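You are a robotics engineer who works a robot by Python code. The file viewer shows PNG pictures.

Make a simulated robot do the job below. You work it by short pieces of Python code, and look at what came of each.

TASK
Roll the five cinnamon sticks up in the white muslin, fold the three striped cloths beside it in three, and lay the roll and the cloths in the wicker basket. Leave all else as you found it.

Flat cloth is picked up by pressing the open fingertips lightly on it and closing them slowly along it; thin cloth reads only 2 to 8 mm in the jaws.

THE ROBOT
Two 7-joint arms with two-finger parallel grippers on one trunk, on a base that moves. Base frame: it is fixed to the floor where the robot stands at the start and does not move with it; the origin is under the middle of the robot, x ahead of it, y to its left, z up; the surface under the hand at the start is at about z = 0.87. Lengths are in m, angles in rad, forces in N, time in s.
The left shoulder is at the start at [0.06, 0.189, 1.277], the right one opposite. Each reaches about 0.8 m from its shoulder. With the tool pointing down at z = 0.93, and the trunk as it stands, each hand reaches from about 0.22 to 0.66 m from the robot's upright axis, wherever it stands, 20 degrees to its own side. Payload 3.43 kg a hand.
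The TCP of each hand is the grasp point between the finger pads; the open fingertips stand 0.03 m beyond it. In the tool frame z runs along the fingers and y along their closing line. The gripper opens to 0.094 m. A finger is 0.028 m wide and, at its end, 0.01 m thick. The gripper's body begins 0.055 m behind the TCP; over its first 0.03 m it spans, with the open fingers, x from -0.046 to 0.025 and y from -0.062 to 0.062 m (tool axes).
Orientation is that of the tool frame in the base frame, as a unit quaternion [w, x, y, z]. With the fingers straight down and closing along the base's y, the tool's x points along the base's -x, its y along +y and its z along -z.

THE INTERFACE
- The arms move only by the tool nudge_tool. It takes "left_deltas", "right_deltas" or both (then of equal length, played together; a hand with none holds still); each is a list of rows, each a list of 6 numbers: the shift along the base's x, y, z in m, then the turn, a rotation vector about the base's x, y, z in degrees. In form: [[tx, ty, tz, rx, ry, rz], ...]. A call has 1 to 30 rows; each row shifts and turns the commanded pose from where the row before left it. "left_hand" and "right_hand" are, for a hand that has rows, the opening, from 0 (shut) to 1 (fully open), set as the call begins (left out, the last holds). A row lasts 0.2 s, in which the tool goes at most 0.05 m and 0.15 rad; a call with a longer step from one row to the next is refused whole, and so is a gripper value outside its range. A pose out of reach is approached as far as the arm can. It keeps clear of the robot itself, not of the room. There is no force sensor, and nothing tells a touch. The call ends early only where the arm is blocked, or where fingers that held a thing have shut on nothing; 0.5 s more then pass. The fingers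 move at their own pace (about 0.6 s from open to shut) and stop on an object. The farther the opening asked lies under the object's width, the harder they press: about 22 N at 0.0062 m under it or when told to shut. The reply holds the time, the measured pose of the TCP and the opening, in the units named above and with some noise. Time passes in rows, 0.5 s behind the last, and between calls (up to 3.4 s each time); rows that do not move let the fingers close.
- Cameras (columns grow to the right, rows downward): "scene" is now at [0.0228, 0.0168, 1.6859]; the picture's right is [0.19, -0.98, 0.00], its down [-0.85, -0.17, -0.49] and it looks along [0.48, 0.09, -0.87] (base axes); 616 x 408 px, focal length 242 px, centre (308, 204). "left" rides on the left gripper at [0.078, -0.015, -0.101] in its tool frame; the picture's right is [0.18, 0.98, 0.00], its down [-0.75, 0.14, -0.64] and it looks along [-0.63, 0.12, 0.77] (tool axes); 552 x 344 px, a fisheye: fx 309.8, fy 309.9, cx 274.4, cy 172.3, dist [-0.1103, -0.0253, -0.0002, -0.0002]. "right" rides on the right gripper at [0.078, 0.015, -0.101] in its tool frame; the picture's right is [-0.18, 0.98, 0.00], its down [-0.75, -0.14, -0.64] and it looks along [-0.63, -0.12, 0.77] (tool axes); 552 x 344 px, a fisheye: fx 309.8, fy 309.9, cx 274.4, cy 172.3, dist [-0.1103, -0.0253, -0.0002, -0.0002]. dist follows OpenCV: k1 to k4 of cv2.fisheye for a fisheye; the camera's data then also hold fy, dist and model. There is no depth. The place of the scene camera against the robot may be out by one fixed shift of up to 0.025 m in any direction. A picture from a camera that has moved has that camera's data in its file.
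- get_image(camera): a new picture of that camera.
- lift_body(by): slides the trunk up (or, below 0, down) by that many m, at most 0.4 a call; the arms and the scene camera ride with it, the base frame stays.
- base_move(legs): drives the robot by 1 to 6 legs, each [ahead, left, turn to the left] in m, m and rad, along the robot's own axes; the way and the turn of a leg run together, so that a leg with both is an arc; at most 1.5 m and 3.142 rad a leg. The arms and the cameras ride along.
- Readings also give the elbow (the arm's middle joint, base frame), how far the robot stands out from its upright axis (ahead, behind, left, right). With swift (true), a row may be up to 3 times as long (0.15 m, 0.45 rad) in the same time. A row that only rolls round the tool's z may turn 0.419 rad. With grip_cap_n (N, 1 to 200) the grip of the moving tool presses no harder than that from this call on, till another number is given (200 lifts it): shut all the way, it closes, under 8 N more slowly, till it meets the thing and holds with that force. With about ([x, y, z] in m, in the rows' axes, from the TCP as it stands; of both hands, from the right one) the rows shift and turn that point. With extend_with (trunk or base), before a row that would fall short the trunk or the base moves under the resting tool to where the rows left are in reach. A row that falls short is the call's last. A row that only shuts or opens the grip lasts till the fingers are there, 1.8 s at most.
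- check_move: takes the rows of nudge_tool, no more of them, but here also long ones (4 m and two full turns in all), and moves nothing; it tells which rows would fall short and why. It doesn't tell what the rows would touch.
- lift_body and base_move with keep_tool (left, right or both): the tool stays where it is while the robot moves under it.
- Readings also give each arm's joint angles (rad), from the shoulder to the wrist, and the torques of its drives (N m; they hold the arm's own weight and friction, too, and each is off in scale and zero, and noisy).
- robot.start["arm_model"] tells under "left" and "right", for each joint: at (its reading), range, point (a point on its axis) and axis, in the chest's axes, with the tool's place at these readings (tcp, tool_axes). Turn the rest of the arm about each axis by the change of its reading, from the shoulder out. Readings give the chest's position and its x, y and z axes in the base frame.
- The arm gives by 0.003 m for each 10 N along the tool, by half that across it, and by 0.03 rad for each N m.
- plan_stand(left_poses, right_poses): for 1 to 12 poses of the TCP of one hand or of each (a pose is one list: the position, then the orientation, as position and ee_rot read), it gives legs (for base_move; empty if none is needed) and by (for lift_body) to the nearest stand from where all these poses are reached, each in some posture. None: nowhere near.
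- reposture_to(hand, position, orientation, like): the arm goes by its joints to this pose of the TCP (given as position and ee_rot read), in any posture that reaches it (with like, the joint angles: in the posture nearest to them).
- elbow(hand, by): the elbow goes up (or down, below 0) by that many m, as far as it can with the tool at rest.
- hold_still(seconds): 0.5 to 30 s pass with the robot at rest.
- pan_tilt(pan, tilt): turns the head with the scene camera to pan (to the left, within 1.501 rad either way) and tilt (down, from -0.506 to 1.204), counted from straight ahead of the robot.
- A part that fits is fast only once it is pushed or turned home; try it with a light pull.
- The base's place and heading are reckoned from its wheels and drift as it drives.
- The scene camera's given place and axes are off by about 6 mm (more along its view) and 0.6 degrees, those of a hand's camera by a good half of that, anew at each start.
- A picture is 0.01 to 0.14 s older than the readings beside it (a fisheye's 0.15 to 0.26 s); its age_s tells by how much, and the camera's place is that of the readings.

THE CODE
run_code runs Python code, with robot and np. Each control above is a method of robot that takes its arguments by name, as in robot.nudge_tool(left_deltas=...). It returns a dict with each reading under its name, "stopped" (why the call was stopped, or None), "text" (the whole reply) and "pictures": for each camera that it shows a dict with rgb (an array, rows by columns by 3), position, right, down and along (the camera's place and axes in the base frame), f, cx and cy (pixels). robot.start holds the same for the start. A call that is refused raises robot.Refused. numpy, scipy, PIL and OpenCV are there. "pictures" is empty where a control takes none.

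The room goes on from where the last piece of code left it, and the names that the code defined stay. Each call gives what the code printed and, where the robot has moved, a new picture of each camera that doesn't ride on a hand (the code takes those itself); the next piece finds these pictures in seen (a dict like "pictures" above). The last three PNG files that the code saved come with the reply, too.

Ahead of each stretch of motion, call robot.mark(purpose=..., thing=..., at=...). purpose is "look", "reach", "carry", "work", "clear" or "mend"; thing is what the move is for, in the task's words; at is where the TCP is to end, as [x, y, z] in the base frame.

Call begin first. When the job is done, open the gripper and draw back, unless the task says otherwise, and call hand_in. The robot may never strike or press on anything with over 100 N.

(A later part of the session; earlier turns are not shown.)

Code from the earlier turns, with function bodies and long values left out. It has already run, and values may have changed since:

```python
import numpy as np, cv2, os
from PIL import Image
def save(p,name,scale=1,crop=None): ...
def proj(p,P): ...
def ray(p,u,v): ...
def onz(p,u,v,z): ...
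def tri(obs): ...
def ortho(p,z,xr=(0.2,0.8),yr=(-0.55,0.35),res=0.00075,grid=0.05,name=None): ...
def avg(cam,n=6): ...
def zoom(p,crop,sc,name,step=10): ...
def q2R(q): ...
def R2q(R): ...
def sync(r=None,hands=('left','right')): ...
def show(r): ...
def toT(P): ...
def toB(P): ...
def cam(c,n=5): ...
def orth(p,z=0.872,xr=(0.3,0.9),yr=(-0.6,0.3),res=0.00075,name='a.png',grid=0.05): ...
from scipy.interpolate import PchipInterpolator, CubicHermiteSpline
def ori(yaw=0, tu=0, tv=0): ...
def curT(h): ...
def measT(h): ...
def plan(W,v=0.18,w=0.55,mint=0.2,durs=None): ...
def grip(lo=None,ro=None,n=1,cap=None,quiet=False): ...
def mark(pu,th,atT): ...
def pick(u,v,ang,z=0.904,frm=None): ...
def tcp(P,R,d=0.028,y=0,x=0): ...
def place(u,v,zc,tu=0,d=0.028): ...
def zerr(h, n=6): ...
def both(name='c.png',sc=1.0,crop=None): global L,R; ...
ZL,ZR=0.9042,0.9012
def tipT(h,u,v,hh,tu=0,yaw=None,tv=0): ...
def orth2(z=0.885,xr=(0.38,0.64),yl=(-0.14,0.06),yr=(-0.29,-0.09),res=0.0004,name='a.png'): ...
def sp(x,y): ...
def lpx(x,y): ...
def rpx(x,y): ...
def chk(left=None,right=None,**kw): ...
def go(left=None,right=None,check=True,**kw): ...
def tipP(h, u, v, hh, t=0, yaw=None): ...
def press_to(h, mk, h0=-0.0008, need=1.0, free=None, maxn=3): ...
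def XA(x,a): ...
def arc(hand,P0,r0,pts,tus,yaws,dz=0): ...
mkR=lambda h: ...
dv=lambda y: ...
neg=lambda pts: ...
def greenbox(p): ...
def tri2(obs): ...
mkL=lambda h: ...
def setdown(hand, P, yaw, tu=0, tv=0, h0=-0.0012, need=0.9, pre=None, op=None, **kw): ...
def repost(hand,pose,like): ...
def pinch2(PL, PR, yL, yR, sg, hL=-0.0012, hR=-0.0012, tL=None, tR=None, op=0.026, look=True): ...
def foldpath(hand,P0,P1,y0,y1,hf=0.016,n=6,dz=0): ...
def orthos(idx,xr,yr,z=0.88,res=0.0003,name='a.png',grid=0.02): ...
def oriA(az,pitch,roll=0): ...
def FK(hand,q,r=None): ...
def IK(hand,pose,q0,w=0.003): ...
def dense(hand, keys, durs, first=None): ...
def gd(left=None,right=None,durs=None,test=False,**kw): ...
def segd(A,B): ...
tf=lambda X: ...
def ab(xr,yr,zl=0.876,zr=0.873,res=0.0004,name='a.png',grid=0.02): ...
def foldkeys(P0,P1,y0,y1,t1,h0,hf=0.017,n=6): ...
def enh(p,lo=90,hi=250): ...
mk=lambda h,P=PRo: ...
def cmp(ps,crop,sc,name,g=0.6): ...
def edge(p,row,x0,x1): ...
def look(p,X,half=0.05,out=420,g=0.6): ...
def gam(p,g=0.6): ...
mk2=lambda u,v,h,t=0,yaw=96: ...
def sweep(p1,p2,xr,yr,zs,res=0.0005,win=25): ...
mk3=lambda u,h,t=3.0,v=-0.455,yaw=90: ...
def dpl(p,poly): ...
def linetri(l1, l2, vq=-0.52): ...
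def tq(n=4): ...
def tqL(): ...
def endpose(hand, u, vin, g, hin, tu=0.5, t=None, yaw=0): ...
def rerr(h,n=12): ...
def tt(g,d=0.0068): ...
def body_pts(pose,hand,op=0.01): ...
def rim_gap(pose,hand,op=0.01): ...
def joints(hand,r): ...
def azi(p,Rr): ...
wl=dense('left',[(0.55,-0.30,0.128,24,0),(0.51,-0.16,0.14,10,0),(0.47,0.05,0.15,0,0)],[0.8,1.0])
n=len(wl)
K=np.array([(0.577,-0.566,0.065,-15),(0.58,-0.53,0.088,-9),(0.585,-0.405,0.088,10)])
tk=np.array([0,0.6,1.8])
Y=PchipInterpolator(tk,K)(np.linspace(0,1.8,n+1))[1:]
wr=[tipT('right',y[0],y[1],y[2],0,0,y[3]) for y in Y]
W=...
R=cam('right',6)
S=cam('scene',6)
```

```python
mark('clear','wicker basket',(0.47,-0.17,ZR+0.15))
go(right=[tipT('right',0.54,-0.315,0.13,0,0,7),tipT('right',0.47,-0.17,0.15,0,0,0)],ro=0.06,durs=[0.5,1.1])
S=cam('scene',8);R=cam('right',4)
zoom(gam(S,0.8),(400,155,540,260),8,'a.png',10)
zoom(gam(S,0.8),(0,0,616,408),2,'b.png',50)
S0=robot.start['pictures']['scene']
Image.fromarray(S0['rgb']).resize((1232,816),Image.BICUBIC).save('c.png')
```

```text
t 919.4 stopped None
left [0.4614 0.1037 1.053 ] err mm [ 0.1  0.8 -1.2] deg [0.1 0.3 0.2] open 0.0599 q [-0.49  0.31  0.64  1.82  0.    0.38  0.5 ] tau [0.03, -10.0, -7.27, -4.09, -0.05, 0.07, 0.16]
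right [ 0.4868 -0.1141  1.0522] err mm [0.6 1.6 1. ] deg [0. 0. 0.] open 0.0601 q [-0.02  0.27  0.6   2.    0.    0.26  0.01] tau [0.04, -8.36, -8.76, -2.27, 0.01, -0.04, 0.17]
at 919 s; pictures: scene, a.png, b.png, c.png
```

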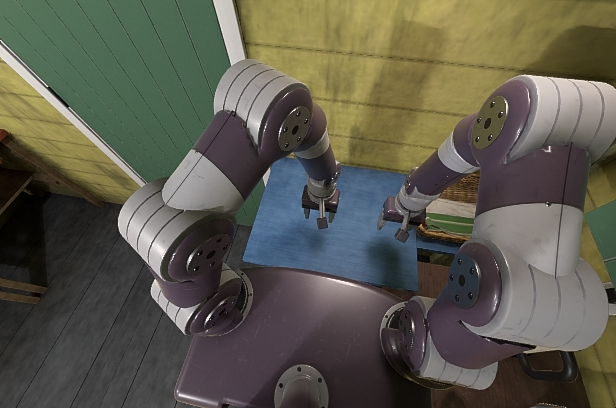

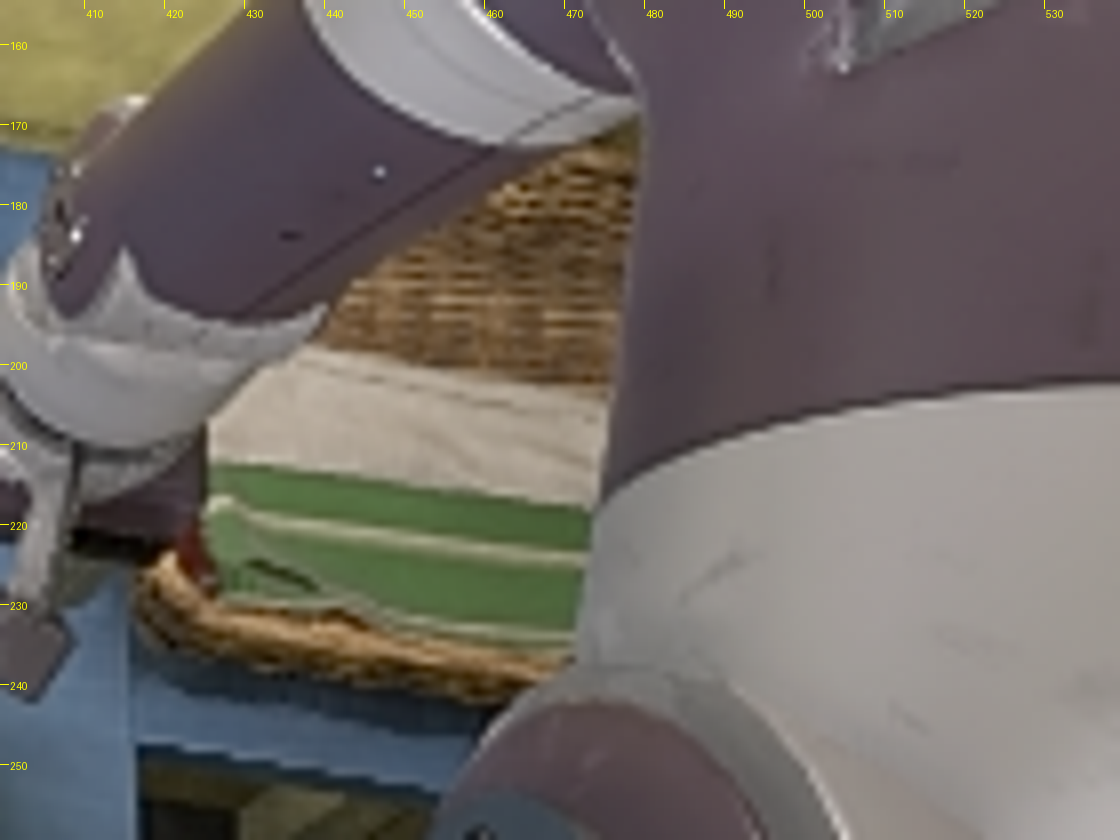

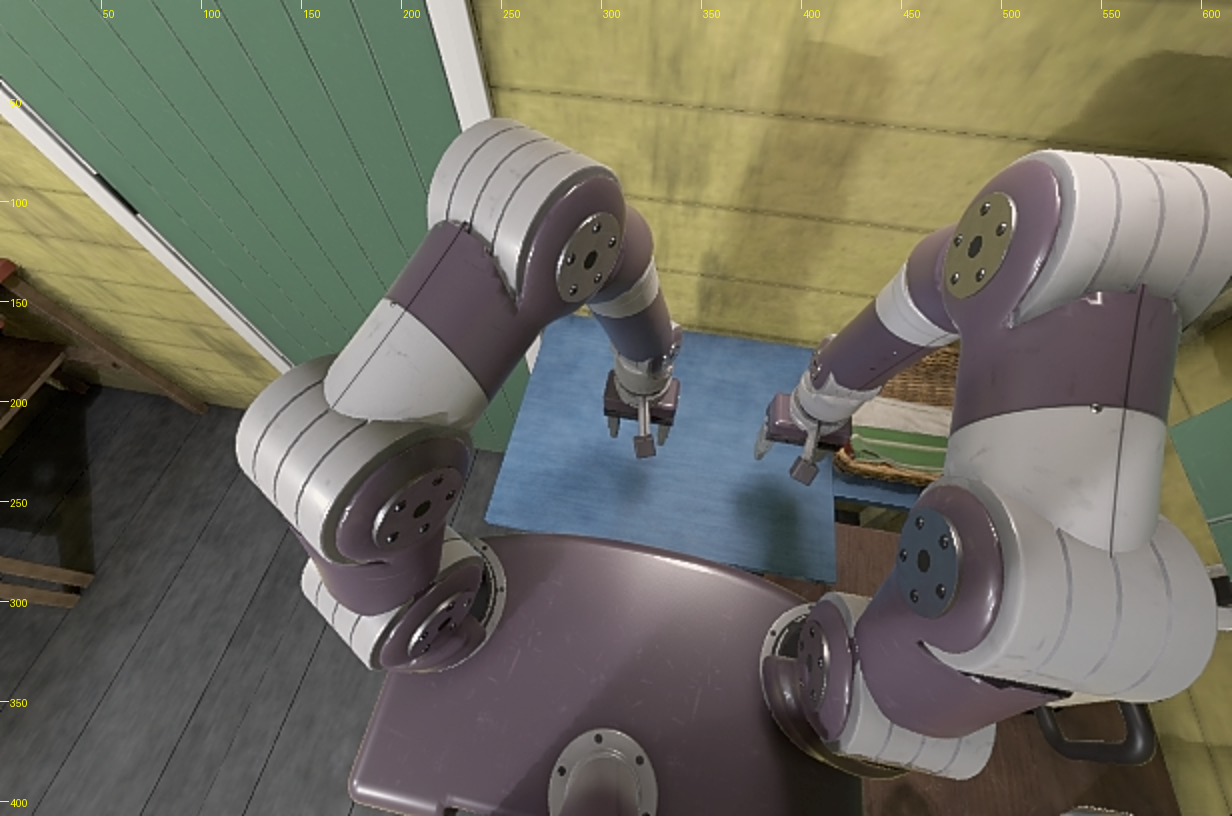

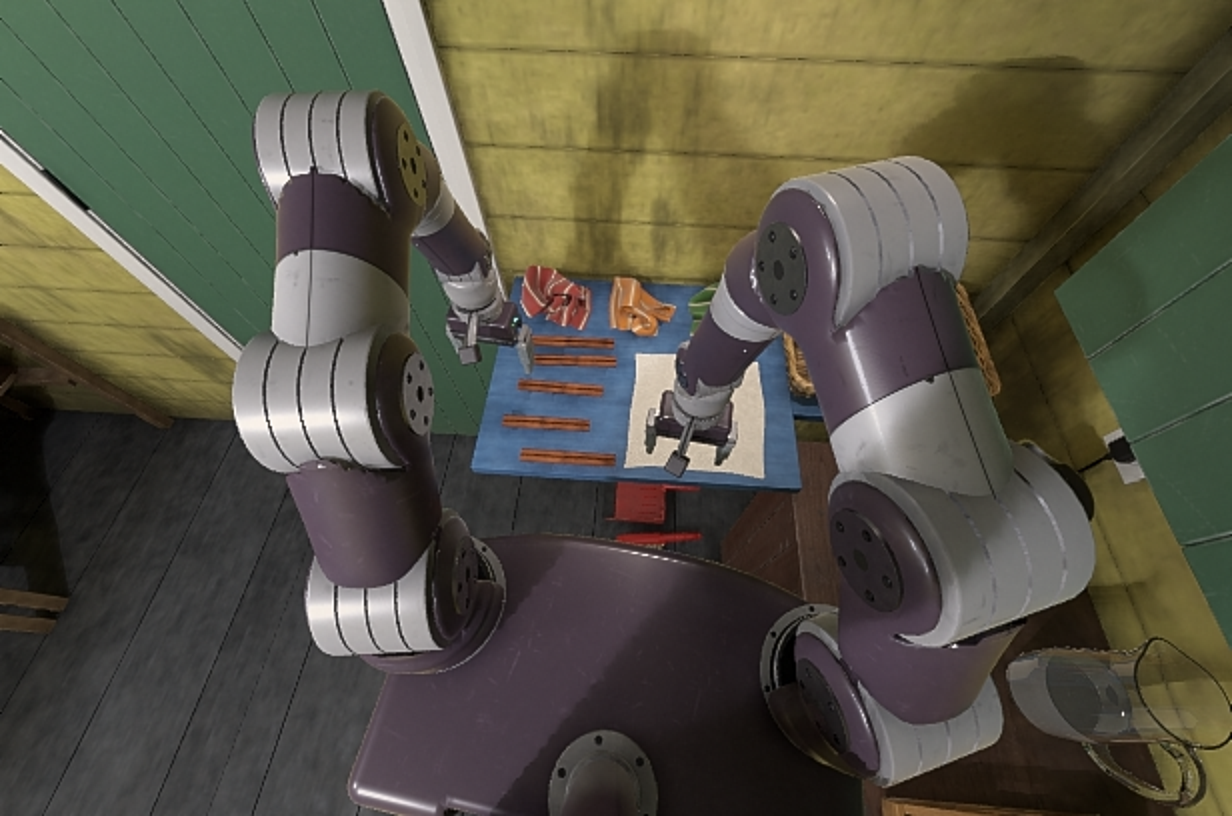

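Request:
hand_in()

```text
Handed in.
```

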